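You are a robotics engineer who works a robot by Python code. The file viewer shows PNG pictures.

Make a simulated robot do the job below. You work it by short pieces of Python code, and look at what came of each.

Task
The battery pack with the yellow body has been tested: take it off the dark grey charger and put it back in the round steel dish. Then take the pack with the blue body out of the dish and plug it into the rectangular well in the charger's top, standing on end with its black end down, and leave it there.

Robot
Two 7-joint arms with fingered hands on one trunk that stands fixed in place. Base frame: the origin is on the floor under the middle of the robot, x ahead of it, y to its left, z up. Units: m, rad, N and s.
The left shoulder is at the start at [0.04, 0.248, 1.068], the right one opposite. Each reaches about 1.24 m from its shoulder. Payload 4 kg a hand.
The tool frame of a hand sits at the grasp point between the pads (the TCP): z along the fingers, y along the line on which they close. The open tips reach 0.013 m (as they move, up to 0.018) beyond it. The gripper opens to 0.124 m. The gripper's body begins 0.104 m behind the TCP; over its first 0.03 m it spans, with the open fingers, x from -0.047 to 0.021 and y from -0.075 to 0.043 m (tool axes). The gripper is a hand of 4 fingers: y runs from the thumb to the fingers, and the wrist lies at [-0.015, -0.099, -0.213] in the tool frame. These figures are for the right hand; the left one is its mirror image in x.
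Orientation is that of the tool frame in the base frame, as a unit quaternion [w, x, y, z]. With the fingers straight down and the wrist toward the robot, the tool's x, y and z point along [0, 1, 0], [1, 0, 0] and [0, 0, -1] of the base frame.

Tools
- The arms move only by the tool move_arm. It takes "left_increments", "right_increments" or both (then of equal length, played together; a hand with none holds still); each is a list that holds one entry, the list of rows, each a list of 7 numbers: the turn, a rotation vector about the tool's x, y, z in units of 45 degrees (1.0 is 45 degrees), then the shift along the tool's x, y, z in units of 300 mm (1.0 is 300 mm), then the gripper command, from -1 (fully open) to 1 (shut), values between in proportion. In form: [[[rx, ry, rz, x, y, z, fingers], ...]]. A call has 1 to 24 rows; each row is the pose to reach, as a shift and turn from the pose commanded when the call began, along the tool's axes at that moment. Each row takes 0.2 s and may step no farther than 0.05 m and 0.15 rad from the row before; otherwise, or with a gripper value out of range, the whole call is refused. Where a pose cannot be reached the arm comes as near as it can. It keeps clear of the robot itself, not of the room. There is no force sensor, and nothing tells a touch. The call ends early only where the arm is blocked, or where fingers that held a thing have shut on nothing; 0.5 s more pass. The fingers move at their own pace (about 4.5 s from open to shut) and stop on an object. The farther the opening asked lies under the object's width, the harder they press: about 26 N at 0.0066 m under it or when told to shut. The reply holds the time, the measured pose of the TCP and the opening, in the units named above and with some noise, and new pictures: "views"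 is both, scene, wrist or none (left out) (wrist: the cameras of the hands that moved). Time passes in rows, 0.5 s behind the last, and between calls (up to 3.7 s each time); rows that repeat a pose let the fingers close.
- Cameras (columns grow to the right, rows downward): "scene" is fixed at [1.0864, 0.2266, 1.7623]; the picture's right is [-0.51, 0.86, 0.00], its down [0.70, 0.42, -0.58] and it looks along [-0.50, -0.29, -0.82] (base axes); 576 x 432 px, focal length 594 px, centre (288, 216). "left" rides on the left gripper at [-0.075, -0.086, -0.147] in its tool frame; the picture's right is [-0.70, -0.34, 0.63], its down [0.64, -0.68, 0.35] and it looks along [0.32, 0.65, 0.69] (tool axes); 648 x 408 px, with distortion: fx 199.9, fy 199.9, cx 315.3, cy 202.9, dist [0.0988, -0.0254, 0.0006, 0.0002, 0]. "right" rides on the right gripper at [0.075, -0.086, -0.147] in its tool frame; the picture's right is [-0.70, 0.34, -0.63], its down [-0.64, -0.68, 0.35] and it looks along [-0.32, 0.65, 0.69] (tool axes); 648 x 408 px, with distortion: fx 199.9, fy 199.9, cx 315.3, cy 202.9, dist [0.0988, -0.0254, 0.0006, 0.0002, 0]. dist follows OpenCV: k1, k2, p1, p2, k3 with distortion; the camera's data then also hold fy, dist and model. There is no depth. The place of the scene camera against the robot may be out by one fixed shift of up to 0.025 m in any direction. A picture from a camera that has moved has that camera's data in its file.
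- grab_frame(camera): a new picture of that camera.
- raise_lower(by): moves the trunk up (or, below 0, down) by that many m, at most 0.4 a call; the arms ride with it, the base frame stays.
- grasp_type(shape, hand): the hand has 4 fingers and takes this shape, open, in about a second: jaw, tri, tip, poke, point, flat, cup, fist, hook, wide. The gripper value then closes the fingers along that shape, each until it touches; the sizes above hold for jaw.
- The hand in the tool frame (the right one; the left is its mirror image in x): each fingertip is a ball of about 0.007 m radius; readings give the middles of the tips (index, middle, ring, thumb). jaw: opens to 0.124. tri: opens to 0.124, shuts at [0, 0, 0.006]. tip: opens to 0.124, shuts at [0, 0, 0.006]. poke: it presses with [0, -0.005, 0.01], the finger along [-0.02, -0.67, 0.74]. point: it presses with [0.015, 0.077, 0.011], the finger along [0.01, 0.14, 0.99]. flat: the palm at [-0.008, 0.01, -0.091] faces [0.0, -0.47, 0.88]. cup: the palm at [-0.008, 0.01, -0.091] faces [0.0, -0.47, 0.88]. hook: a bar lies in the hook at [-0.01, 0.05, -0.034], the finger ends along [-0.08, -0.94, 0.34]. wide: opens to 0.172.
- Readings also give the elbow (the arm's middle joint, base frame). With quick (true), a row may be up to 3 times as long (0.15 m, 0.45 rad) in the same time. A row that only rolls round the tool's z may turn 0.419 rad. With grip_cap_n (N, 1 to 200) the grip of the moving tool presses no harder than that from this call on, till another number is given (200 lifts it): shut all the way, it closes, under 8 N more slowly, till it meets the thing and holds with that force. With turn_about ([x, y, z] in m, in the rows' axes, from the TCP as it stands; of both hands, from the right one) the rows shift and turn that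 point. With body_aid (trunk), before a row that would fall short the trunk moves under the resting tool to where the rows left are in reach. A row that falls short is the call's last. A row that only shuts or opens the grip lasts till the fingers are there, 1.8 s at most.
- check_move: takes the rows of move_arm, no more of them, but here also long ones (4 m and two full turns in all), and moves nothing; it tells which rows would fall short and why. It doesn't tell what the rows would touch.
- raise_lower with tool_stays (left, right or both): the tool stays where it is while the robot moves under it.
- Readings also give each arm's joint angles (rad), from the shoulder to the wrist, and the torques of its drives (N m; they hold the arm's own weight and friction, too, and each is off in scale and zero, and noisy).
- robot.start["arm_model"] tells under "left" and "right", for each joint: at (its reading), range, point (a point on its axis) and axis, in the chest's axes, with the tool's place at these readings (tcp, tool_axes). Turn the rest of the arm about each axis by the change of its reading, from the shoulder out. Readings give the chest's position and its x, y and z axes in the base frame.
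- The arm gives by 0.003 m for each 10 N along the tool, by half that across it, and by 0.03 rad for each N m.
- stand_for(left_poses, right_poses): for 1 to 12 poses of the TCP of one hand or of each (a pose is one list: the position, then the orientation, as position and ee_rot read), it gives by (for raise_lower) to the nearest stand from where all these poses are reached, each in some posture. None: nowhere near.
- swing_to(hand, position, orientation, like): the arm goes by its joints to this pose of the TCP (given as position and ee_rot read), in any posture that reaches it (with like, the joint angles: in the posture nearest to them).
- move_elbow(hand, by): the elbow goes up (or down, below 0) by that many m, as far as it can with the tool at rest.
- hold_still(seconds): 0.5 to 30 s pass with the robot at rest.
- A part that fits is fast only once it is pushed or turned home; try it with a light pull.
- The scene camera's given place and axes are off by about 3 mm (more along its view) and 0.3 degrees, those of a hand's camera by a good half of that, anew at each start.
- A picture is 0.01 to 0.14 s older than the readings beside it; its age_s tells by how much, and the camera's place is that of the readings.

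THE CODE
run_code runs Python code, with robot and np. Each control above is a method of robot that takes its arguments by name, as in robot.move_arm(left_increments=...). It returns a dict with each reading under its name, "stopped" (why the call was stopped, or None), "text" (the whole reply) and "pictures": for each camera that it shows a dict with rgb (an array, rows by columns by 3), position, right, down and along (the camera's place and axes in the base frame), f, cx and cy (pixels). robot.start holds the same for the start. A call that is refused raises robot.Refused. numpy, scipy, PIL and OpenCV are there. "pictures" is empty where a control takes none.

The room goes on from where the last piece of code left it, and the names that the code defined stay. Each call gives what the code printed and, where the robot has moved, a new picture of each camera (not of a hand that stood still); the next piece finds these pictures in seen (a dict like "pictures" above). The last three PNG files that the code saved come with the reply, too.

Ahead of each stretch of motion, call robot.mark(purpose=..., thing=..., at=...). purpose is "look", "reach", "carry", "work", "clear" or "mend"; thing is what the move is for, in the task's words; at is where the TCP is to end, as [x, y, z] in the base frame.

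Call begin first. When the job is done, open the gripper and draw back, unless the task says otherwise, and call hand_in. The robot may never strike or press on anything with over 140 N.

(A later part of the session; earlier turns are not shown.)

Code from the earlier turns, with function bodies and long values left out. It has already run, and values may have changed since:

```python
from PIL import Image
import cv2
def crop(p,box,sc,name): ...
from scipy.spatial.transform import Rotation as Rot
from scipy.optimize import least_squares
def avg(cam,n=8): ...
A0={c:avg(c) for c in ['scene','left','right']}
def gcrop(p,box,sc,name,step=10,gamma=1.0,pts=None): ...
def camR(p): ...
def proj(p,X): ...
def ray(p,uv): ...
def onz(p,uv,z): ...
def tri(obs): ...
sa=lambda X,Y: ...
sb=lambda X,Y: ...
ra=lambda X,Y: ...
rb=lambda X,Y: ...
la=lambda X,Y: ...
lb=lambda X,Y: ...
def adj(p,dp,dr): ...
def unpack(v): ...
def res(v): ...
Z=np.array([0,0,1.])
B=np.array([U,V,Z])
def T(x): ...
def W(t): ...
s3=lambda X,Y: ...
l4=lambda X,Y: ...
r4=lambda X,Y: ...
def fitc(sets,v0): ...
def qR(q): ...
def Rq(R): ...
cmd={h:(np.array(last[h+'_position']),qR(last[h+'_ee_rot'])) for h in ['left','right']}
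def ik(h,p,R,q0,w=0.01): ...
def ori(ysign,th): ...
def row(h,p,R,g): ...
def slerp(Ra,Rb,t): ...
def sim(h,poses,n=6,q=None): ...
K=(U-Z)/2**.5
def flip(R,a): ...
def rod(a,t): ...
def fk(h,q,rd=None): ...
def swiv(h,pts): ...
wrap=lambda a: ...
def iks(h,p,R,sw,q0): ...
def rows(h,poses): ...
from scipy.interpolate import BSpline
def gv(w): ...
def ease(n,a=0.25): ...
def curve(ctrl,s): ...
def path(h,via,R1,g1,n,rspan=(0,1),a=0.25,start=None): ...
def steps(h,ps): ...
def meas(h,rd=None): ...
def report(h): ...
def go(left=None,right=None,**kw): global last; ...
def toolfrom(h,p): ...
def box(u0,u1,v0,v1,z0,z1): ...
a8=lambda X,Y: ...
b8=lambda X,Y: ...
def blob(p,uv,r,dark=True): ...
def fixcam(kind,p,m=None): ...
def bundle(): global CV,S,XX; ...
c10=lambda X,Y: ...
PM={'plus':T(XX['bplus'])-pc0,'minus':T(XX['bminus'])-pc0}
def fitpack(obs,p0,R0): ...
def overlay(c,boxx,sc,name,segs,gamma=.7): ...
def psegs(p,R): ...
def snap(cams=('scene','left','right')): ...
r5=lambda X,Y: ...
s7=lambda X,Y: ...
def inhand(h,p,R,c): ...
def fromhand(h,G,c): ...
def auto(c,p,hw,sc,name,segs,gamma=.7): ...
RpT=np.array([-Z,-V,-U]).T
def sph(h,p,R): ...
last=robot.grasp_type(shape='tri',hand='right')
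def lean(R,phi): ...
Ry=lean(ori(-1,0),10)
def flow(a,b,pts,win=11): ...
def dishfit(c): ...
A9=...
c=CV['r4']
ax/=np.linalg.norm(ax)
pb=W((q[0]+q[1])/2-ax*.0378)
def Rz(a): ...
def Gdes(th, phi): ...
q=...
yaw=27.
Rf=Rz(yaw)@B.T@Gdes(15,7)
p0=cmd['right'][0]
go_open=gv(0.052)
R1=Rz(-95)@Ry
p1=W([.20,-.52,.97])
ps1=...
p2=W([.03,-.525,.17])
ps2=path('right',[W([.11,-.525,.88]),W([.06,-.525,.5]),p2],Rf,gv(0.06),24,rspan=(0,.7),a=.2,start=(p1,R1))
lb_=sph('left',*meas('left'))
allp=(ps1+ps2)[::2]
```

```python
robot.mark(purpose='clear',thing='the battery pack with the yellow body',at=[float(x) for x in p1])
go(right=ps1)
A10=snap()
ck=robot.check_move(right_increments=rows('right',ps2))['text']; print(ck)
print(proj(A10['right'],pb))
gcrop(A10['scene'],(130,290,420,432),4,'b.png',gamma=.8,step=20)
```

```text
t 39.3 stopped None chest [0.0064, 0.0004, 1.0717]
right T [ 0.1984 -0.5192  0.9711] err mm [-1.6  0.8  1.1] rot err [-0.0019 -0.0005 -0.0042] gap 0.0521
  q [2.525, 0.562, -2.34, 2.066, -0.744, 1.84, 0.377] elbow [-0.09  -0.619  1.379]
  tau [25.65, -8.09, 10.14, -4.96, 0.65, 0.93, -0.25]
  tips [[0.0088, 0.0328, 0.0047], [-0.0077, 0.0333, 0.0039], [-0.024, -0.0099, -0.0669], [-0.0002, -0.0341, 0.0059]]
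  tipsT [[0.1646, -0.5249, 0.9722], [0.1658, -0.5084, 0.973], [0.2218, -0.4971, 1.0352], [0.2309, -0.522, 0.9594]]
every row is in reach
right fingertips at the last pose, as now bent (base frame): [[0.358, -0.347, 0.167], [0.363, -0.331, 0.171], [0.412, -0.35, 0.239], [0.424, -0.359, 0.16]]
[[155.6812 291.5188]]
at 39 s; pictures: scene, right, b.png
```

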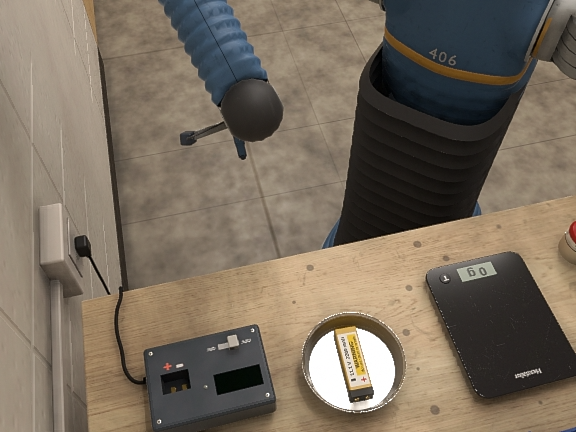

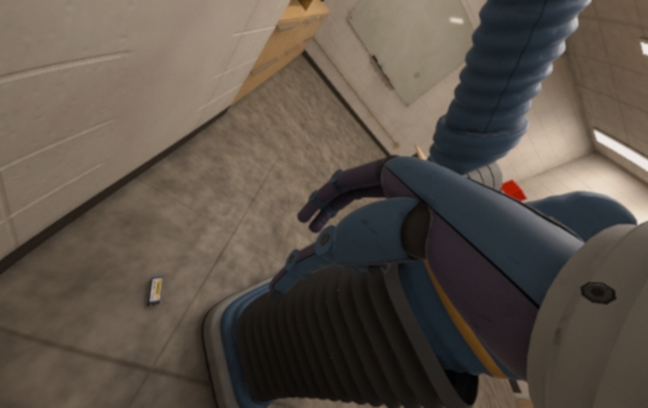

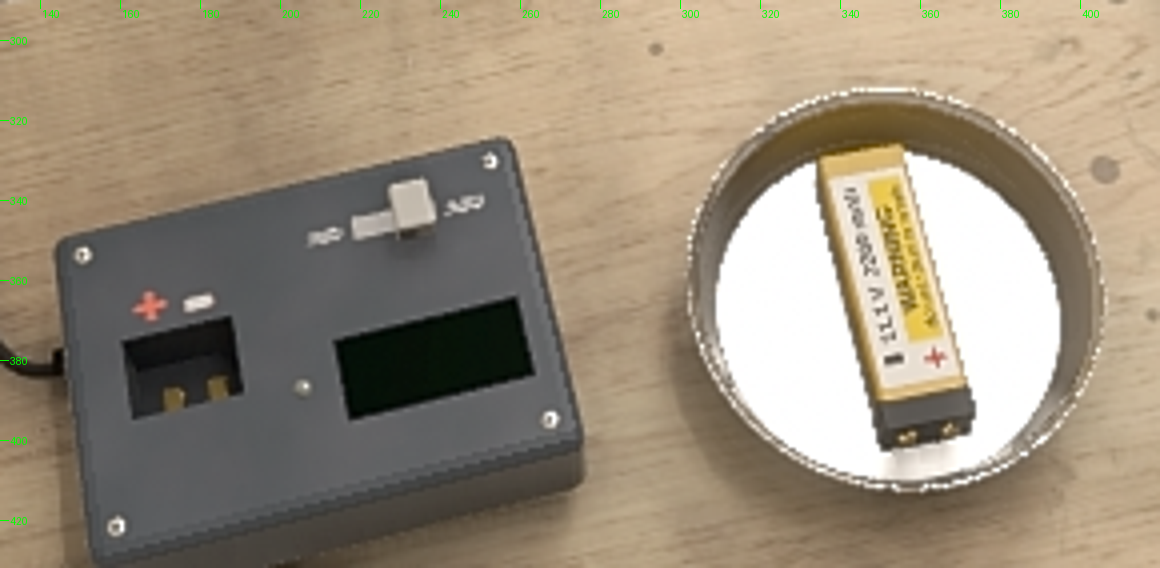

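```python
def ortho(c,ctr,hw,z,res=0.0002,R=None):
    n=int(2*hw/res); a=(np.arange(n)+.5)*res-hw
    # picture right = -V, picture up = +U
    vv,uu=np.meshgrid(-a,-a); P=np.c_[ctr[0]+uu.ravel(),ctr[1]+vv.ravel(),np.full(n*n,z)]@B
    q=(proj(c,P)-.5).reshape(n,n,2).astype(np.float32)
    return cv2.remap(c['rgb'],q[...,0],q[...,1],cv2.INTER_CUBIC),ctr[0]+uu,ctr[1]+vv
im,uu,vv=ortho(A10['right'],T(pb),.09,.024)
r=im[...,0].astype(float); m=r>(np.median(r)+r.max())/2*.92
Pm=np.c_[uu[m],vv[m]]; w_,v_=np.linalg.eigh(np.cov(Pm.T)); a=v_[:,1]*np.sign(v_[0,1]); yaw=np.degrees(np.arctan2(a[1],a[0])); print(Pm.mean(0),yaw,np.sqrt(12*w_))
Image.fromarray(im).save('a.png')
assert 10<yaw<45
pb=W([*(Pm.mean(0)+.0025*a),.012])
Rf=Rz(yaw)@B.T@Gdes(15,7)
p2=pb-.016*W([*a,0])+.08*Z
ps2=path('right',[W([.11,-.525,.88]),W([.04,-.53,.5]),p2+.12*Z,p2],Rf,gv(0.056),24,rspan=(0,.7),a=.22); print(steps('right',ps2))
ck=robot.check_move(right_increments=rows('right',ps2))['text']; print(ck)
if ck.startswith('every'):
    robot.mark(purpose='mend',thing='the pack with the blue body',at=[float(x) for x in p2-.073*Z])
    go(right=ps2)
    A11=snap(['right'])
    fr=auto(A11['right'],pb,65,8,'b.png',psegs(pb,Rz(yaw)@B.T))
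```

```text
[ 0.0148 -0.5285] 30.984471898991593 [0.0281 0.0798]
(np.float64(0.04754182690410611), 0.07529344845246898)
every row is in reach
right fingertips at the last pose, as now bent (base frame): [[0.346, -0.375, 0.089], [0.351, -0.359, 0.093], [0.4, -0.375, 0.161], [0.413, -0.383, 0.082]]
t 45.1 stopped None chest [0.0065, 0.0005, 1.0726]
right T [ 0.0048 -0.5336  0.0928] err mm [1.6 1.9 0.8] rot err [0.0003 0.0006 0.0013] gap 0.0567
  q [0.881, 0.646, -2.037, 0.977, -0.902, 1.016, 0.103] elbow [-0.153 -0.605  0.738]
  tau [21.52, 13.69, 5.16, 0.01, 0.83, 0.94, -0.09]
  tips [[0.0085, 0.0352, 0.0039], [-0.0072, 0.0355, 0.0049], [-0.024, -0.0099, -0.0669], [-0.0013, -0.0364, 0.0062]]
  tipsT [[-0.0198, -0.5067, 0.0912], [-0.0065, -0.4989, 0.0943], [0.0194, -0.5464, 0.1619], [0.0255, -0.5625, 0.0827]]
b.png (185, 202, 315, 332) 8
at 45 s; pictures: scene, right, a.png, b.png
```

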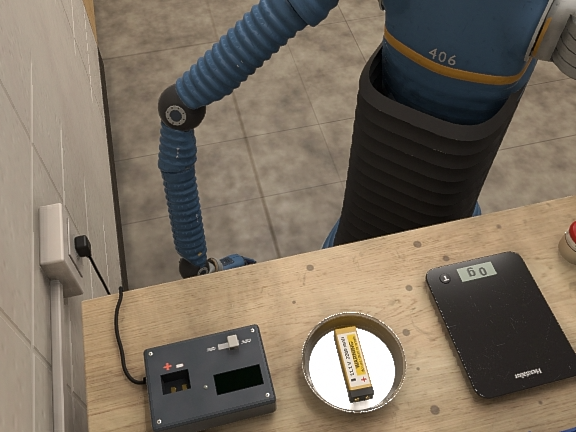

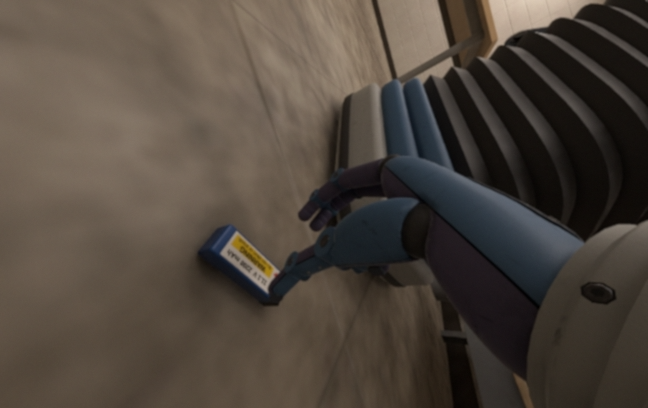

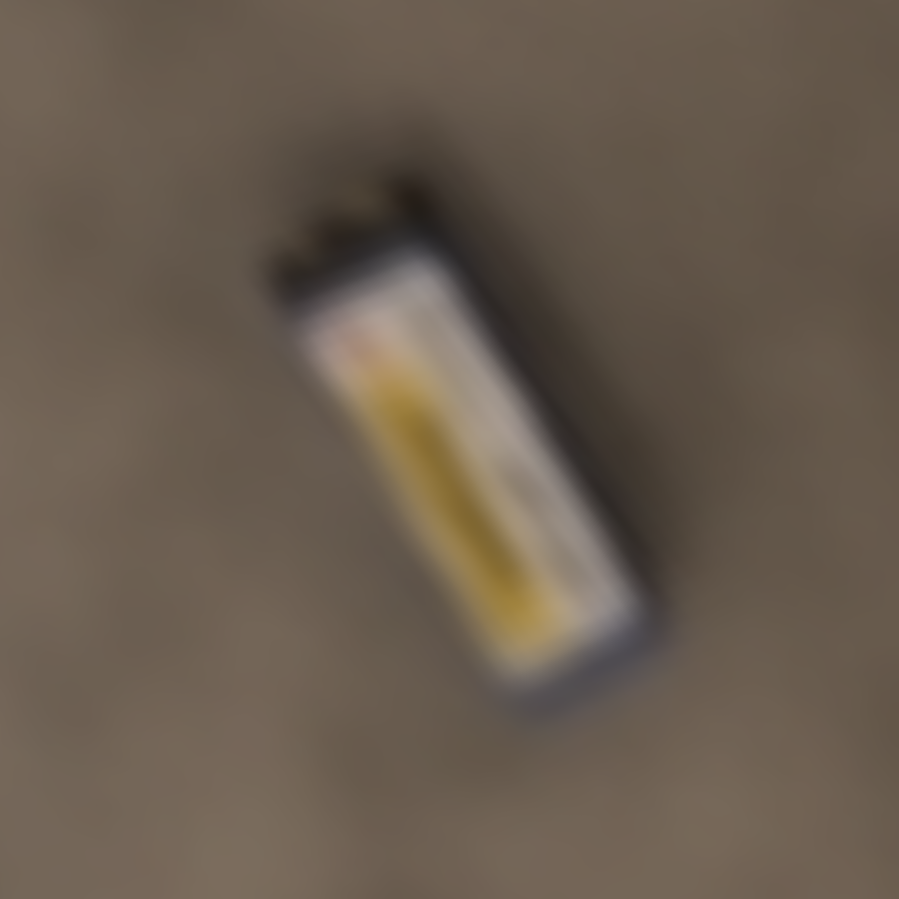

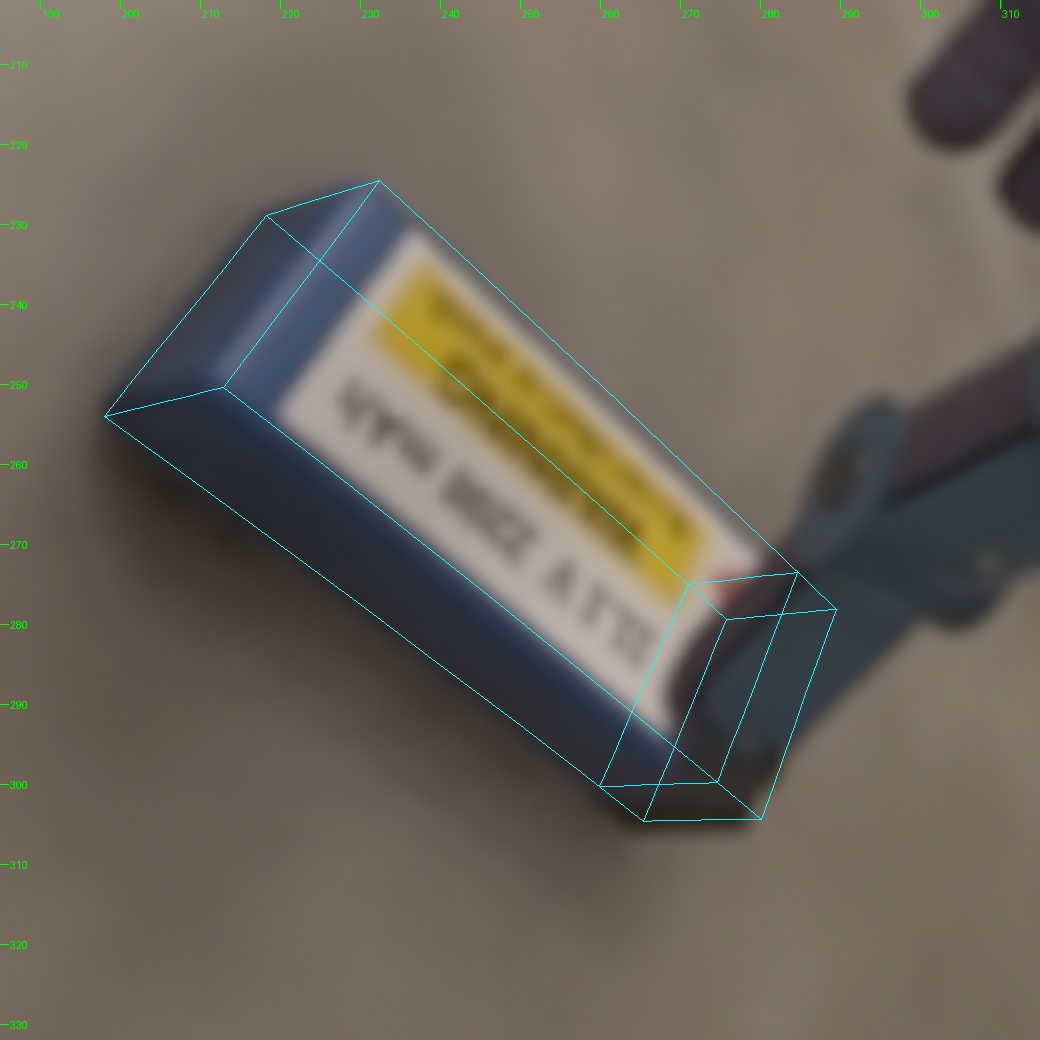

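```python
ob={k:fr(*q) for k,q in dict(l_np=(410,226),l_nm=(274,410),l_fp=(763,551),y_np=(424,258),y_nm=(366,338),y_fp=(712,530),y_fm=(672,606),l_fm=(668,738)).items()}
def f(v): return np.concatenate([proj(A11['right'],W([v[0],v[1],v[3]])+Rz(v[2])@B.T@PM[k])[0]-uv for k,uv in ob.items()]+[[(v[3]-.012)/.002]])
s_=least_squares(f,[*T(pb)[:2],yaw,.012],x_scale=[.001,.001,1,.001]); print(s_.x,np.std(s_.fun))
off=toolfrom('right',avg('right',1))[0]-cmd['right'][0]; print('cam-implied offset',T(off),'reading offset',T(meas('right')[0]-cmd['right'][0]))
pb=W([s_.x[0],s_.x[1],.012]); yaw=s_.x[2]; Rb_=Rz(yaw)@B.T
Rf=Rb_@Gdes(13,8)
thumb=pb+Rb_@[-.013,-.0275,.0087-.012]
pgf=thumb-Rf@[0,-.026,.0075]; print(T(pgf),[ (Rb_.T@(pgf+Rf@t-pb)).round(4) for t in ([.0085,.026,.0048],[-.0088,.026,.0048])])
pgf=pgf-np.r_[off[:2],.0008]
ps=path('right',[pgf+.03*Z,pgf],Rf,gv(.052),8,rspan=(0,.6),a=.35)+[(pgf,Rf,1.0)]
ck=robot.check_move(right_increments=rows('right',ps))['text']; print(ck)
if ck.startswith('every') and abs(off[2])<.003:
    go(right=ps,grip_cap_n=4)
    A12=snap(['right'])
    overlay(A12['right'],(225,175,375,325),7,'a.png',psegs(pb,Rb_),gamma=.6)
```

```text
[ 0.0159 -0.5255 30.8426  0.008 ] 1.2061900697892383
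cam-implied offset [0.0001 0.0009 0.0011] reading offset [0.0016 0.0019 0.0008]
[ 0.0047 -0.5354  0.0196] [array([-0.0219,  0.0239,  0.0046]), array([-0.005 ,  0.0234,  0.0085])]
every row is in reach
right fingertips at the last pose, as now bent (base frame): [[0.346, -0.374, 0.017], [0.35, -0.359, 0.021], [0.403, -0.373, 0.087], [0.416, -0.382, 0.008]]
t 48.5 stopped None chest [0.0062, 0.0015, 1.0732]
right T [ 0.0045 -0.535   0.0187] err mm [-0.1  1.3 -0.1] rot err [-0.0023 -0.0007 -0.0004] gap 0.0389
  q [0.742, 0.436, -1.976, 0.539, -0.845, 1.14, -0.047] elbow [-0.095 -0.522  0.659]
  tau [19.5, 12.85, 3.26, -1.16, 0.63, 0.84, -0.14]
  tips [[0.0086, 0.0231, 0.0042], [-0.0087, 0.0234, 0.0047], [-0.0232, -0.0099, -0.0731], [-0.0004, -0.0297, 0.0066]]
  tipsT [[-0.014, -0.5184, 0.0159], [0.0007, -0.5099, 0.0193], [0.0202, -0.5492, 0.0931], [0.0208, -0.5586, 0.0084]]
at 48 s; pictures: scene, right, a.png
```

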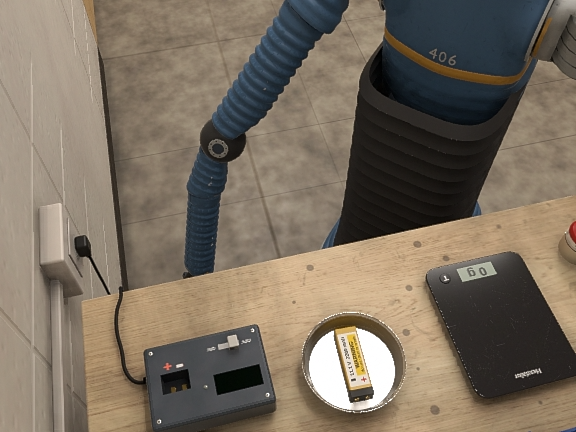

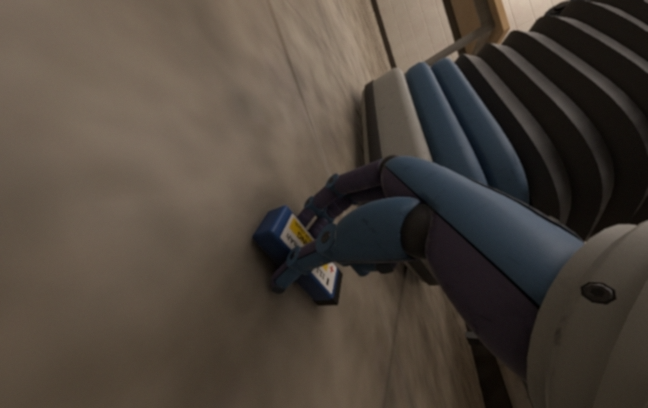

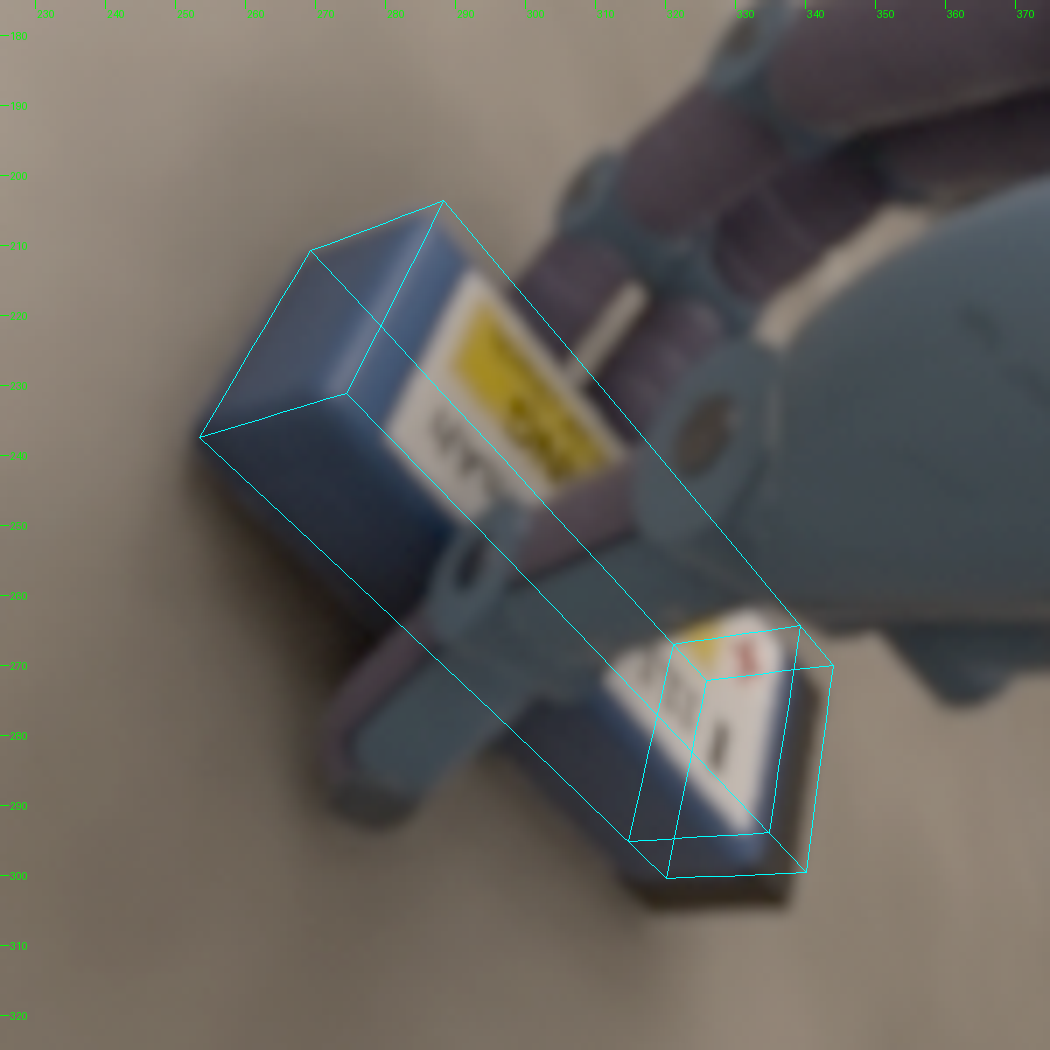

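```python
print({k:s_.fun[2*i:2*i+2].round(1).tolist() for i,k in enumerate(ob)})
f7=lambda X,Y:(225+X/7,175+Y/7)
ob2={k:f7(*q) for k,q in dict(l_np=(474,267),l_nm=(381,438),y_np=(487,302),y_nm=(447,374),l_fm=(754,838),l_fp=(787,622),plus=(745,658),minus=(720,748),y_fm=(711,674)).items()}
for o in ([(A11['right'],ob)],[(A12['right'],ob2)],[(A11['right'],ob),(A12['right'],ob2)]):
    p_,R_=fitpack(o,pb,Rb_); print(T(p_),np.degrees(Rot.from_matrix(Rb_.T@R_).as_rotvec()))
for k in ob:
    if k in ob2:
        x,e=tri([(A11['right'],ob[k]),(A12['right'],ob2[k])]); print(k,Rb_.T@(x-pb),PM[k],e)
# floor height by texture match
for uv in [(200,120),(150,200),(290,120),(260,360),(120,320)]:
    ctr_=T(onz(A12['right'],uv,0)); best=[]
    for z in np.arange(-.012,.0121,.001):
        ims=[cv2.GaussianBlur(ortho(c,ctr_,.05,z,res=.001)[0].astype(np.float32).mean(2),(0,0),2) for c in (A11['right'],A12['right'])]
        ims=[i-cv2.GaussianBlur(i,(0,0),8) for i in ims]; best.append((np.corrcoef(ims[0].ravel(),ims[1].ravel())[0,1].round(3),z.round(3)))
    print(uv,max(best))
Image.fromarray(np.hstack([ortho(c,T(pb),.07,.024)[0] for c in (A11['right'],A12['right'])])).point(lambda v:min(255,int(v*1.6))).save('a.png')
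```

```text
{'l_np': [-0.7, 0.3], 'l_nm': [0.4, -0.1], 'l_fp': [0.6, 1.7], 'y_np': [-1.0, -0.9], 'y_nm': [-0.7, -1.3], 'y_fp': [-0.6, -0.6], 'y_fm': [-0.1, -0.1], 'l_fm': [3.3, 1.0]}
rms 0.69
[ 0.0153 -0.5221  0.005 ] [8.3354 1.771  0.6957]
rms 1.01
[ 0.0163 -0.5282  0.0121] [ 2.4845  0.6466 -0.0891]
rms 1.26
[ 0.0153 -0.5284  0.0122] [3.3838 1.7099 0.6203]
l_np [-0.0447  0.0104  0.0135] [-0.0431  0.0135  0.0119] [[0.2, 0.5], [-0.2, -0.6]]
l_nm [-0.0446 -0.0164  0.0114] [-0.0428 -0.0144  0.0119] [[0.0, 0.1], [-0.0, -0.1]]
l_fp [0.0279 0.0081 0.0176] [0.0378 0.0137 0.0119] [[0.1, 0.7], [-0.2, -0.8]]
y_np [-0.0403  0.0088  0.0129] [-0.04    0.0122  0.0119] [[0.2, 0.5], [-0.3, -0.6]]
y_nm [-0.0404 -0.0034  0.0119] [-0.0402 -0.0005  0.0119] [[0.1, 0.2], [-0.1, -0.3]]
y_fm [ 0.0213 -0.0036  0.0114] [ 0.0236 -0.0012  0.0119] [[0.0, 0.6], [-0.1, -0.7]]
l_fm [ 0.0224 -0.0238  0.0212] [ 0.0378 -0.0141  0.0119] [[-0.2, 2.6], [-0.3, -3.1]]
(200, 120) (np.float64(0.922), np.float64(-0.004))
(150, 200) (np.float64(0.336), np.float64(0.012))
(290, 120) (np.float64(0.925), np.float64(-0.002))
(260, 360) (np.float64(-0.167), np.float64(0.012))
(120, 320) (np.float64(0.089), np.float64(0.01))
at 48 s; pictures: a.png
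```

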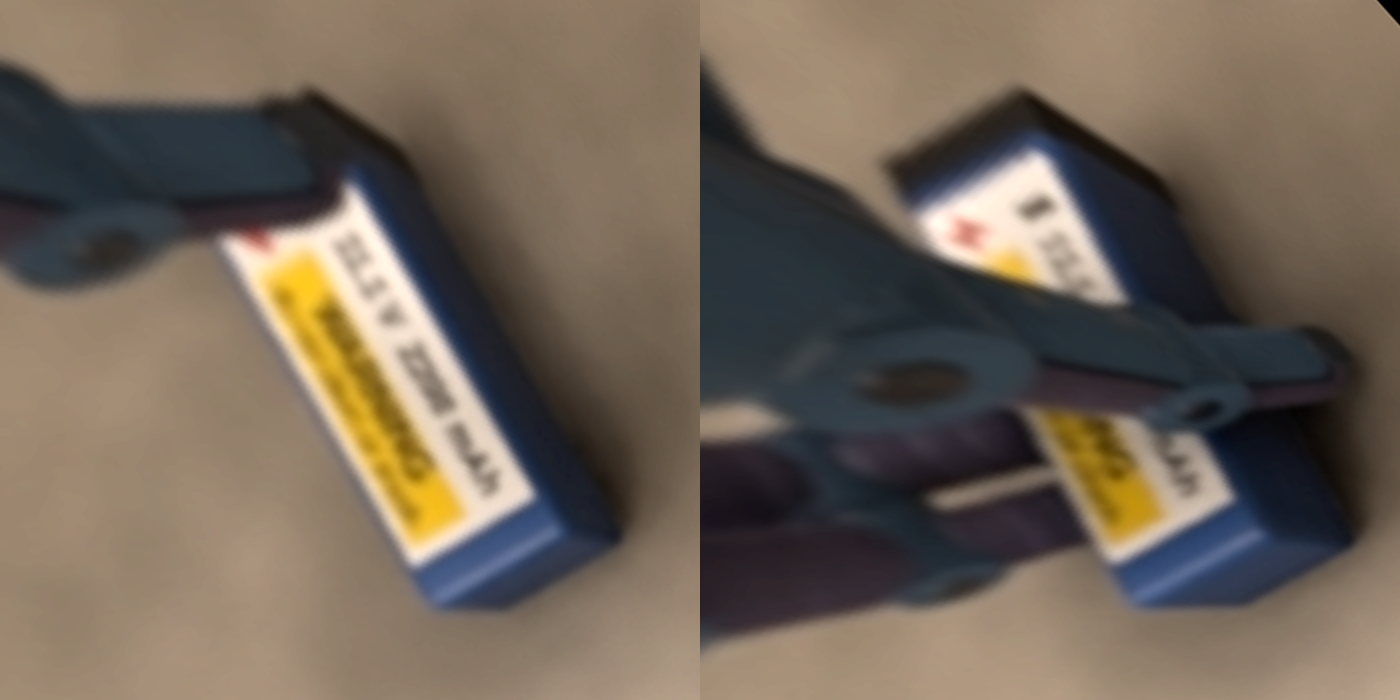

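```python
go(right=[(pgf,Rf,1.0)]*3,grip_cap_n=200)
A13=snap(['right'])
overlay(A13['right'],(225,175,375,325),7,'a.png',psegs(pb,Rb_),gamma=.6)
FP2=[ob2[k] for k in ['l_np','l_nm','y_nm','l_fm','plus','minus']]+[(292,256),(325.5,237.5),(309,202)]
print(np.array(flow(A12['right'],A13['right'],FP2)))
```

```text
t 49.4 stopped None chest [0.0062, 0.0015, 1.0732]
right T [ 0.0044 -0.5353  0.019 ] err mm [-0.2  1.   0.2] rot err [-0.0023 -0.0007 -0.0004] gap 0.0367
  q [0.742, 0.436, -1.976, 0.539, -0.845, 1.14, -0.047] elbow [-0.095 -0.522  0.659]
  tau [20.42, 11.83, 3.2, -1.44, 0.77, 0.65, -0.31]
  tips [[0.0083, 0.0225, 0.0052], [-0.0092, 0.022, 0.0048], [-0.0238, -0.0066, -0.0784], [-0.0013, -0.0243, 0.0081]]
  tipsT [[-0.0135, -0.5189, 0.0152], [0.0017, -0.5111, 0.0194], [0.0183, -0.5476, 0.0991], [0.0188, -0.5535, 0.0081]]
[[ 0.69 -0.49]
 [ 1.67 -1.36]
 [ 1.26 -1.11]
 [ 1.16 -0.86]
 [ 0.27 -0.67]
 [ 1.03 -1.26]
 [ 1.77 -1.26]
 [ 0.71 -0.2 ]
 [ 0.2   0.61]]
at 49 s; pictures: scene, a.png
```

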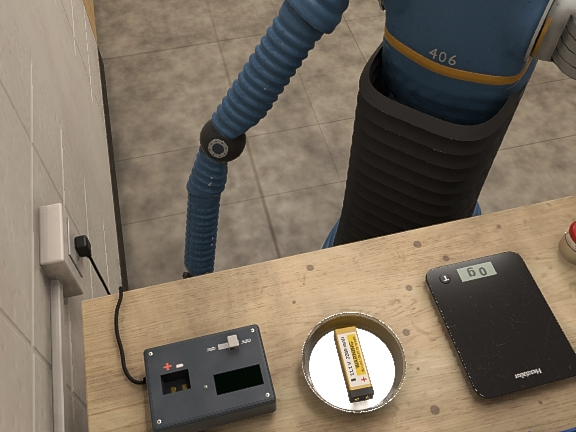

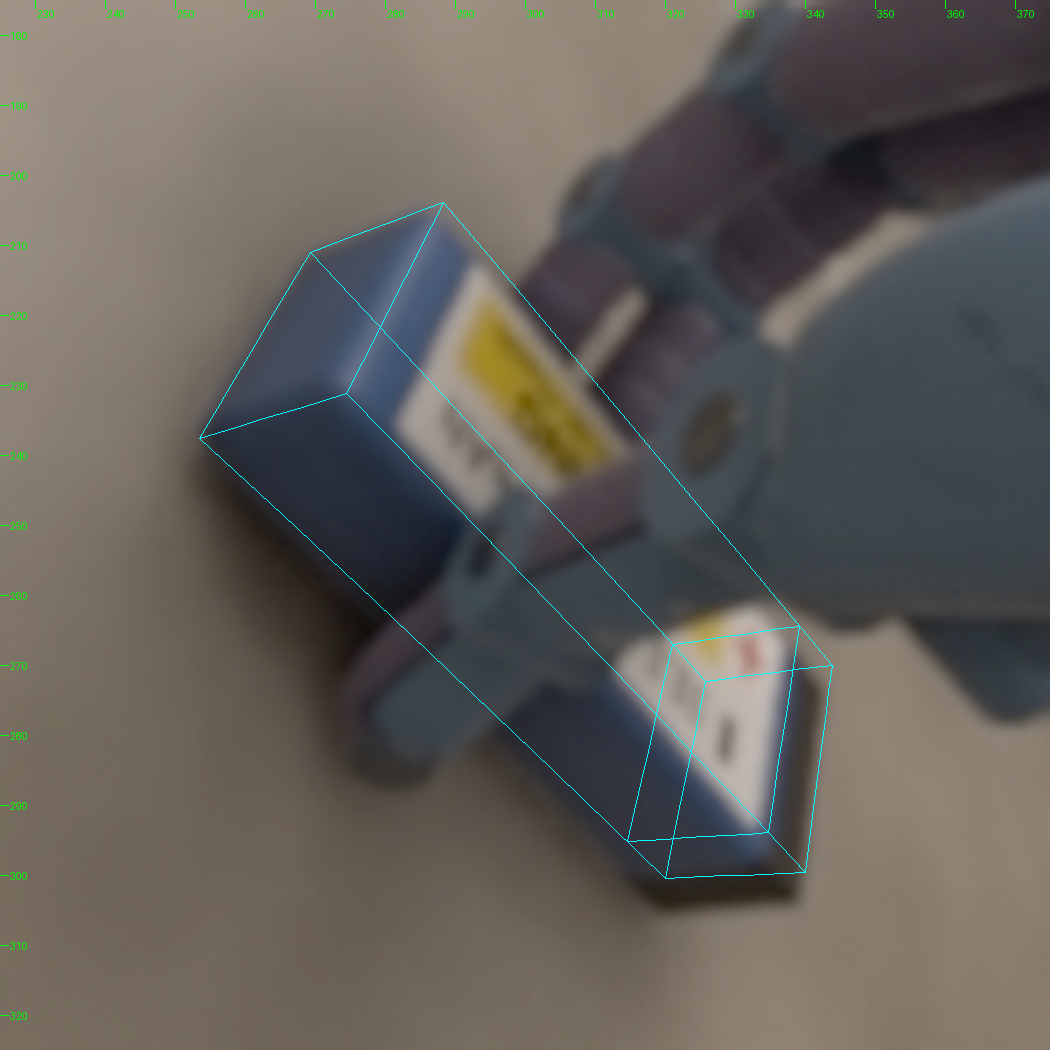

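```python
robot.mark(purpose='mend',thing='the pack with the blue body',at=[float(x) for x in pgf+.06*Z])
go(right=path('right',[pgf+.06*Z],Rf,1.0,6))
A14=snap(['right'])
print(np.array(flow(A12['right'],A14['right'],FP2)))
gcrop(A14['right'],(225,175,375,325),7,'a.png',gamma=.6)
```

```text
t 50.9 stopped None chest [0.0063, 0.001, 1.0732]
right T [ 0.0057 -0.5356  0.0774] err mm [ 1.1  0.6 -1.4] rot err [-0.0043 -0.0004 -0.0005] gap 0.0365
  q [0.859, 0.606, -2.023, 0.906, -0.916, 1.045, 0.12] elbow [-0.14  -0.594  0.717]
  tau [21.06, 12.85, 6.05, 0.15, 0.95, 1.03, -0.33]
  tips [[0.0087, 0.0228, 0.0057], [-0.0094, 0.0238, 0.0058], [-0.0242, -0.0066, -0.0792], [-0.0004, -0.0242, 0.0093]]
  tipsT [[-0.0126, -0.519, 0.0731], [0.0024, -0.5096, 0.0771], [0.0199, -0.5478, 0.1583], [0.0195, -0.5539, 0.0652]]
[[ 1.19 -0.54]
 [ 2.59 -2.39]
 [ 1.94 -1.59]
 [-0.25 -0.77]
 [-1.07 -0.26]
 [-0.1  -1.12]
 [ 1.82 -1.72]
 [ 0.65 -0.26]
 [ 0.29  0.68]]
at 51 s; pictures: scene, right, a.png
```

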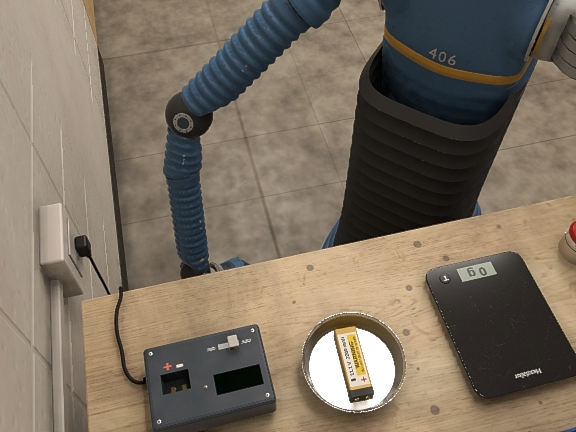

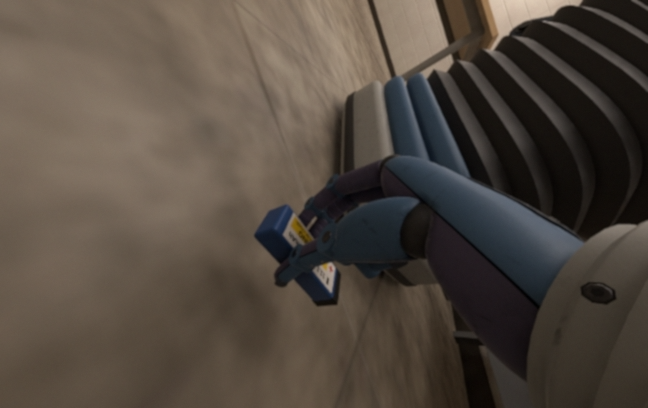

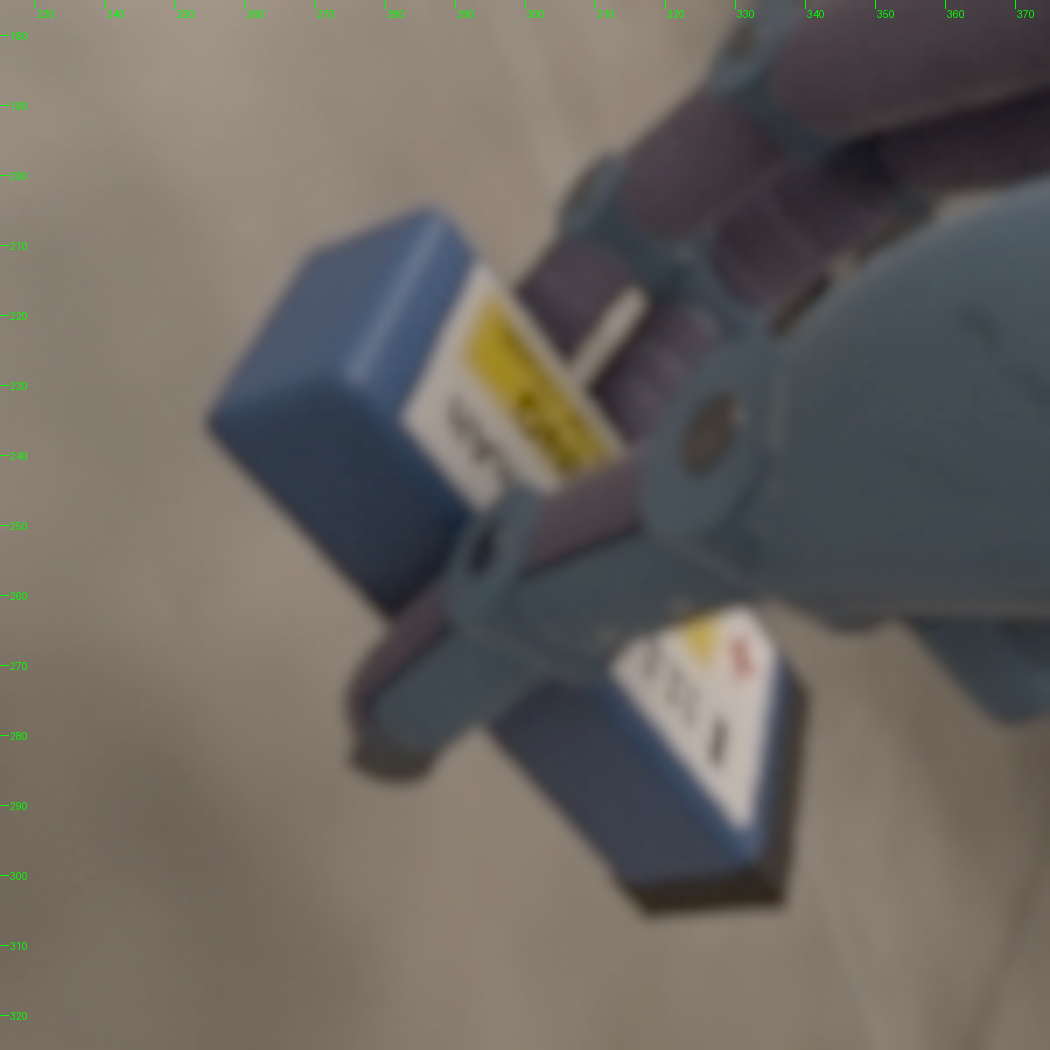

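```python
ob3={k:f7(*q) for k,q in dict(l_np=(482,258),l_nm=(400,413),y_np=(495,293),y_nm=(461,358),l_fm=(750,834),plus=(740,658),minus=(717,745),y_fm=(706,670),fmb=(646,919),fmt=(787,909),fpt=(811,685),nmb=(203,423)).items()}
tp,tR=toolfrom('right',avg('right',1))
p_,R_=fitpack([(A14['right'],ob3)],pb+.06*Z,Rb_); G=inhand('right',p_,R_,A14['right']); print(G,np.degrees(Rot.from_matrix(Rb_.T@R_).as_rotvec()))
print('tips in pack',[(G[1].T@(t-G[0])).round(4) for t in np.array(last['right_fingertips'])])
overlay(A14['right'],(225,175,375,325),7,'a.png',psegs(p_,R_),gamma=.6)
Rin=RpT@G[1].T
q=np.array([2.4,.3,-2.6,1.8,-2.8,.8,.6])
for zz in (1.05,.99):
  for sw in [150,135,120,90,60,45]:
    q,e=iks('right',W([.603,-.69,zz]),Rin,np.radians(sw),q); print(zz,sw,q.round(2),round(e,3),T(fk('right',q)[2][3]).round(2))
def turn(Ra,Rb,axis_hint):
    rv=Rot.from_matrix(Rb@Ra.T).as_rotvec(); n=np.linalg.norm(rv)
    return rv if rv@axis_hint>0 else rv*(n-2*np.pi)/n
for sg in (1,-1):
    Rm=Rz(20)@Rin; rv=turn(Rf,Rm,sg*Rz(25)@K); print('sg',sg,np.degrees(np.linalg.norm(rv)))
    pm=W([.14,-.56,.27]); pa=cmd['right'][0]
    poses=[(pa+(pm-pa)*t,Rot.from_rotvec(rv*t).as_matrix()@Rf) for t in np.linspace(0,1,7)[1:]]
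    poses+=[(W([.22,-.6,.6]),Rz(12)@Rin),(W([.28,-.65,.9]),Rz(5)@Rin),(W([.32,-.68,1.08]),Rin),(W([.6,-.69,1.06]),Rin),(W([.6,-.69,.98]),Rin)]
    sim('right',poses,n=4)
    print(robot.check_move(right_increments=rows('right',[(p,R,1) for p,R in poses]))['text'])
```

```text
rms 0.74
(array([-0.013 ,  0.0006,  0.0116]), array([[-0.969 , -0.0161, -0.2465],
       [-0.0649,  0.9794,  0.1912],
       [ 0.2383,  0.2012, -0.9501]])) [-3.3719  1.4475 -3.6482]
tips in pack [array([-0.0239,  0.0202,  0.0044]), array([-0.0064,  0.0215,  0.009 ]), array([-0.0103, -0.0252,  0.0876]), array([-0.0112, -0.025 , -0.0057])]
1.05 150 [ 2.48  0.23 -2.61  1.85 -2.73  1.02  0.64] 0.0 [ 0.06 -0.55  1.4 ]
1.05 135 [ 2.36  0.39 -2.41  1.85 -2.76  1.1   0.41] 0.0 [ 0.02 -0.62  1.34]
1.05 120 [ 2.19  0.53 -2.16  1.85 -2.82  1.18  0.19] 0.0 [-0.01 -0.67  1.26]
1.05 90 [ 1.73  0.64 -1.57  1.85 -2.97  1.29 -0.25] 0.0 [-0.04 -0.71  1.08]
1.05 60 [ 1.27  0.52 -0.97  1.85  3.14  1.32 -0.7 ] 0.0 [-0.01 -0.67  0.89]
1.05 45 [ 1.1   0.39 -0.73  1.85  3.04  1.31 -0.92] 0.0 [ 0.02 -0.62  0.81]
0.99 150 [ 2.4   0.22 -2.63  1.85 -2.79  1.08  0.7 ] 0.0 [ 0.08 -0.57  1.37]
0.99 135 [ 2.28  0.38 -2.43  1.85 -2.84  1.15  0.47] 0.0 [ 0.04 -0.63  1.31]
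0.99 120 [ 2.11  0.52 -2.19  1.85 -2.9   1.21  0.25] 0.0 [ 0.   -0.68  1.23]
0.99 90 [ 1.66  0.64 -1.59  1.85 -3.06  1.28 -0.2 ] 0.0 [-0.04 -0.71  1.04]
0.99 60 [ 1.19  0.53 -0.99  1.85  3.06  1.28 -0.65] 0.0 [-0.02 -0.66  0.86]
0.99 45 [ 1.02  0.4  -0.75  1.85  2.98  1.25 -0.88] 0.0 [ 0.   -0.61  0.78]
sg 1 187.42069426223173
[ 0.74  0.45 -1.84  0.4  -0.58  1.57  0.12] 0.0 elb [-0.1  -0.53  0.66] wr [ 0.02 -0.73  0.25]
[ 0.66  0.37 -1.63  0.15 -0.36  1.86  0.4 ] 0.074 elb [-0.08 -0.48  0.64] wr [-0.02 -0.74  0.23]
[ 0.58  0.39 -1.39  0.15 -0.11  1.89  0.81] 0.082 elb [-0.11 -0.47  0.62] wr [-0.08 -0.72  0.21]
[ 0.52  0.32 -1.17  0.03  0.13  1.85  1.21] 0.008 elb [-0.1  -0.44  0.61] wr [-0.11 -0.67  0.18]
[ 0.46  0.28 -1.    0.03  0.32  1.66  1.51] 0.192 elb [-0.1  -0.41  0.59] wr [-0.11 -0.61  0.15]
[ 0.44  0.21 -0.86  0.03  0.47  1.43  1.71] 0.435 elb [-0.08 -0.38  0.58] wr [-0.08 -0.55  0.13]
[ 0.71  0.23 -0.88  0.03  0.48  1.52  1.87] 1.116 elb [-0.   -0.48  0.65] wr [ 0.08 -0.74  0.25]
[ 1.26  0.37 -1.19  0.03  0.24  1.32  2.42] 1.518 elb [ 0.06 -0.63  0.86] wr [ 0.21 -1.04  0.66]
[ 1.77  0.38 -2.57  0.03  0.82  1.17  3.  ] 1.532 elb [ 0.08 -0.67  1.07] wr [ 0.26 -1.12  1.11]
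[ 1.88 -0.28 -2.1   0.03  1.41 -0.88  2.08] 0.992 elb [ 0.32 -0.43  1.13] wr [ 0.73 -0.67  1.22]
[ 1.68 -0.33 -2.37  0.03  1.12 -0.79  2.66] 1.005 elb [ 0.33 -0.41  1.03] wr [ 0.76 -0.64  1.03]
right hand would fall short: row 2, 3, 4, 5, 6, 7 (row 2: the arm is stretched; short by 0.029 m and 0.419 rad; another posture of the arm reaches the last pose; with body_aid the robot looks for a place from which the rows are in reach)
right fingertips at the last pose, as now bent (base frame): [[0.93, -0.08, 0.989], [0.927, -0.083, 0.972], [0.84, -0.106, 0.976], [0.906, -0.041, 0.976]]
sg -1 172.57930573776827
[ 1.05  0.63 -2.29  1.27 -1.42  0.71  0.44] 0.0 elb [-0.12 -0.64  0.78] wr [ 0.07 -0.58  0.34]
[ 1.12  0.62 -2.4   1.5  -2.27  0.72  1.  ] 0.0 elb [-0.1  -0.65  0.8 ] wr [ 0.06 -0.5   0.37]
[ 1.16  0.56 -2.57  1.6  -2.86  0.96  1.32] 0.003 elb [-0.07 -0.65  0.8 ] wr [ 0.02 -0.44  0.38]
[ 1.17  0.45 -2.57  1.6  -2.86  1.27  1.14] 0.305 elb [-0.02 -0.63  0.8 ] wr [ 0.07 -0.4   0.38]
[ 1.18  0.34 -2.57  1.6  -2.86  1.54  0.98] 0.631 elb [ 0.03 -0.6   0.79] wr [ 0.12 -0.36  0.39]
[ 1.22  0.26 -2.57  1.64 -2.86  1.72  0.8 ] 0.977 elb [ 0.08 -0.59  0.8 ] wr [ 0.17 -0.32  0.41]
[ 1.82  0.42 -2.57  2.27 -2.86  1.81  0.7 ] 0.67 elb [ 0.06 -0.68  1.09] wr [ 0.18 -0.37  0.74]
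[ 0.38 -0.4   0.42  2.43 -2.86  1.24 -2.39] 0.01 elb [ 0.09 -0.17  0.61] wr [ 0.08 -0.53  0.93]
[ 1.54  1.19 -1.25  2.38 -2.86  1.3  -0.41] 0.014 elb [-0.32 -0.69  1.04] wr [ 0.13 -0.54  1.11]
[ 2.18  0.55 -2.13  1.86 -2.81  1.18  0.15] 0.0 elb [-0.02 -0.67  1.26] wr [ 0.41 -0.55  1.09]
[ 2.25  0.4  -2.41  1.85 -2.86  1.17  0.46] 0.0 elb [ 0.03 -0.64  1.3 ] wr [ 0.41 -0.55  1.01]
right hand would fall short: row 4, 5, 6, 7, 8, 9, 10 (row 4: joint 3, 5 at its end (1 is at the shoulder); short by 0.039 m and 0.506 rad; another posture of the arm reaches the last pose; with body_aid the robot looks for a place from which the rows are in reach)
right fingertips at the last pose, as now bent (base frame): [[0.93, -0.08, 0.989], [0.927, -0.083, 0.972], [0.84, -0.106, 0.976], [0.906, -0.041, 0.976]]
at 51 s; pictures: scene, a.png
```

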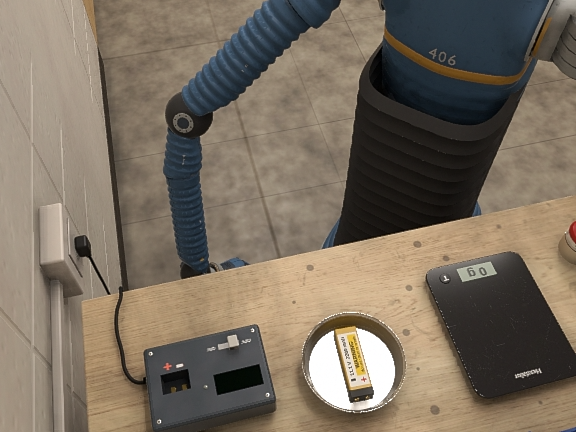

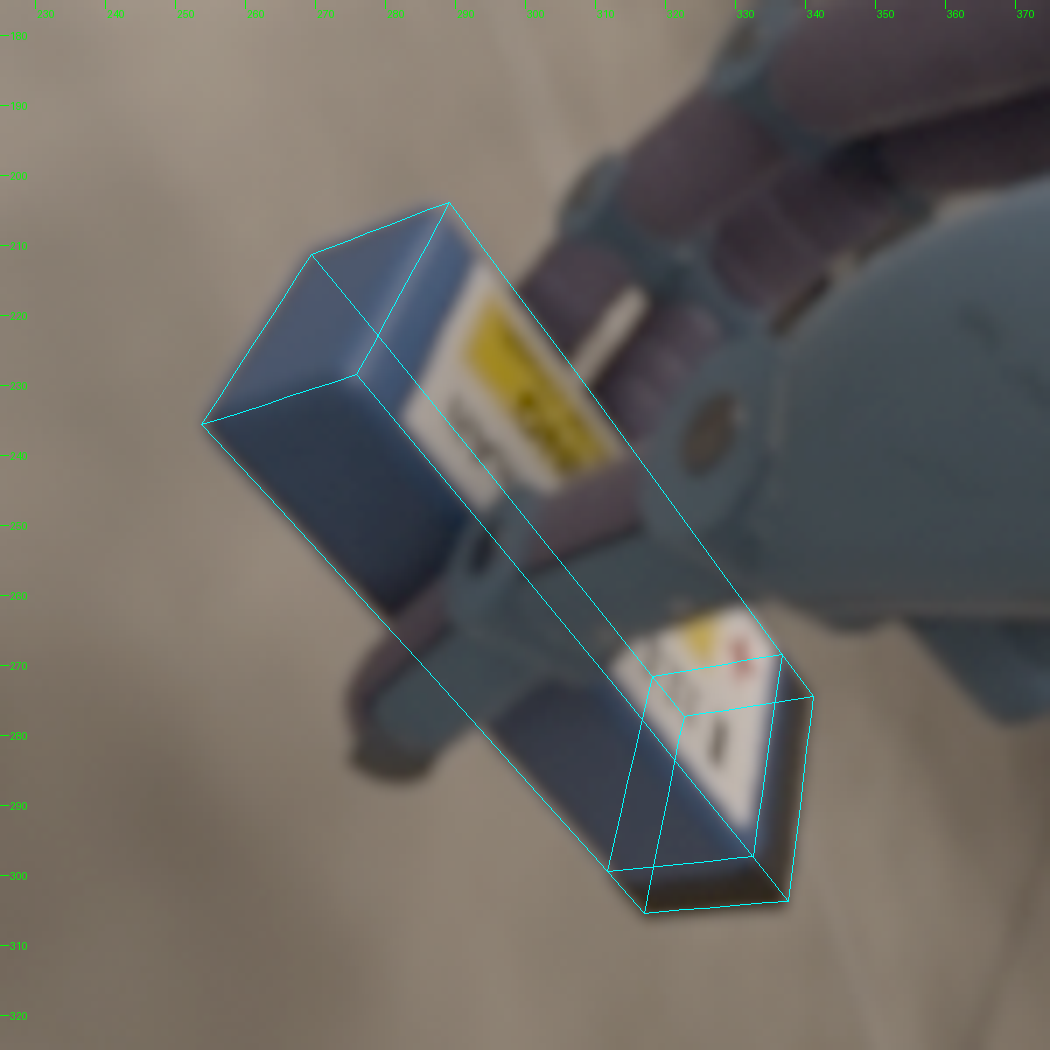

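```python
qn=np.array(last['right_joint angles']); qn,e=ik('right',*cmd['right'],qn,w=.001)
qA,e=iks('right',W([.15,-.66,.36]),Rz(-5)@Rin,np.radians(95),np.array([.7,.7,-1.5,1.6,1.2,-1.3,1.8])); print(qA.round(2),e)
def jpath(qs,s):
    qs=np.array(qs); k=min(2,len(qs)-1); m=len(qs); kn=np.r_[[0]*k,np.linspace(0,1,m-k+1),[1]*k]; return BSpline(kn,qs,k)(s)
def show(Q):
    for q in Q:
        p,R,pts=fk('right',q); a=sph('right',p,R)
        print(q.round(2),T(p).round(2),'g',(R.T@-Z).round(2),'minV',round(min(T(x)[1]-r for x,r in a),2),'maxU',round(max(T(x)[0]+r for x,r in a),2),'wr',T(pts[5]).round(2))
show(jpath([qn,qA],np.linspace(0,1,11)))
for p,sw in [([.22,-.68,.6],85),([.28,-.69,.85],80),([.32,-.69,1.05],75),([.6,-.69,1.05],75),([.6,-.69,.98],75)]:
    q,e=iks('right',W(p),Rin,np.radians(sw),qA if p[2]==.6 else q); print(p,q.round(2),round(e,3))
```

```text
[ 0.26  0.88 -1.13  1.59 -1.22 -1.06 -2.63] 1.205545034421362e-15
[ 0.85  0.59 -2.02  0.87 -0.91  1.06  0.1 ] [ 0.   -0.54  0.08] g [ 0.22 -0.14  0.96] minV -0.71 maxU 0.09 wr [ 0.04 -0.66  0.27]
[ 0.79  0.62 -1.93  0.94 -0.94  0.85 -0.17] [ 0.05 -0.52  0.06] g [0.44 0.1  0.89] minV -0.68 maxU 0.11 wr [ 0.03 -0.63  0.27]
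[ 0.73  0.65 -1.84  1.02 -0.97  0.64 -0.44] [ 0.09 -0.5   0.06] g [0.53 0.37 0.76] minV -0.67 maxU 0.15 wr [ 0.02 -0.6   0.27]
[ 0.67  0.68 -1.75  1.09 -1.    0.43 -0.72] [ 0.12 -0.5   0.07] g [0.49 0.64 0.59] minV -0.65 maxU 0.18 wr [ 0.01 -0.57  0.27]
[ 0.61  0.71 -1.66  1.16 -1.03  0.21 -0.99] [ 0.15 -0.51  0.1 ] g [0.32 0.85 0.43] minV -0.65 maxU 0.21 wr [ 0.01 -0.55  0.28]
[ 0.55  0.74 -1.57  1.23 -1.06  0.   -1.26] [ 0.18 -0.52  0.13] g [0.05 0.95 0.3 ] minV -0.64 maxU 0.24 wr [ 0.   -0.53  0.29]
[ 0.5   0.77 -1.49  1.3  -1.1  -0.21 -1.54] [ 0.19 -0.54  0.17] g [-0.27  0.94  0.21] minV -0.63 maxU 0.25 wr [-0.   -0.52  0.3 ]
[ 0.44  0.8  -1.4   1.37 -1.13 -0.42 -1.81] [ 0.19 -0.57  0.21] g [-0.57  0.8   0.18] minV -0.63 maxU 0.25 wr [-0.01 -0.51  0.32]
[ 0.38  0.83 -1.31  1.45 -1.16 -0.63 -2.09] [ 0.19 -0.59  0.26] g [-0.8   0.56  0.18] minV -0.68 maxU 0.25 wr [-0.01 -0.51  0.34]
[ 0.32  0.85 -1.22  1.52 -1.19 -0.85 -2.36] [ 0.17 -0.63  0.31] g [-0.94  0.26  0.21] minV -0.72 maxU 0.23 wr [-0.02 -0.5   0.36]
[ 0.26  0.88 -1.13  1.59 -1.22 -1.06 -2.63] [ 0.15 -0.66  0.36] g [-0.97 -0.06  0.24] minV -0.75 maxU 0.21 wr [-0.02 -0.5   0.39]
[0.22, -0.68, 0.6] [ 0.28  1.07 -0.89  2.05 -0.85 -0.94 -3.07] 0.0
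[0.28, -0.69, 0.85] [ 0.68  1.18 -0.89  2.33 -0.27 -1.11  2.84] 0.0
[0.32, -0.69, 1.05] [ 1.17  1.13 -0.93  2.37  0.19 -1.29  2.63] 0.0
[0.6, -0.69, 1.05] [ 1.48  0.62 -1.25  1.86  0.09 -1.32  2.67] 0.0
[0.6, -0.69, 0.98] [ 1.4   0.62 -1.28  1.85 -0.01 -1.28  2.72] 0.0
at 51 s; pictures: none, as the robot has not moved
```

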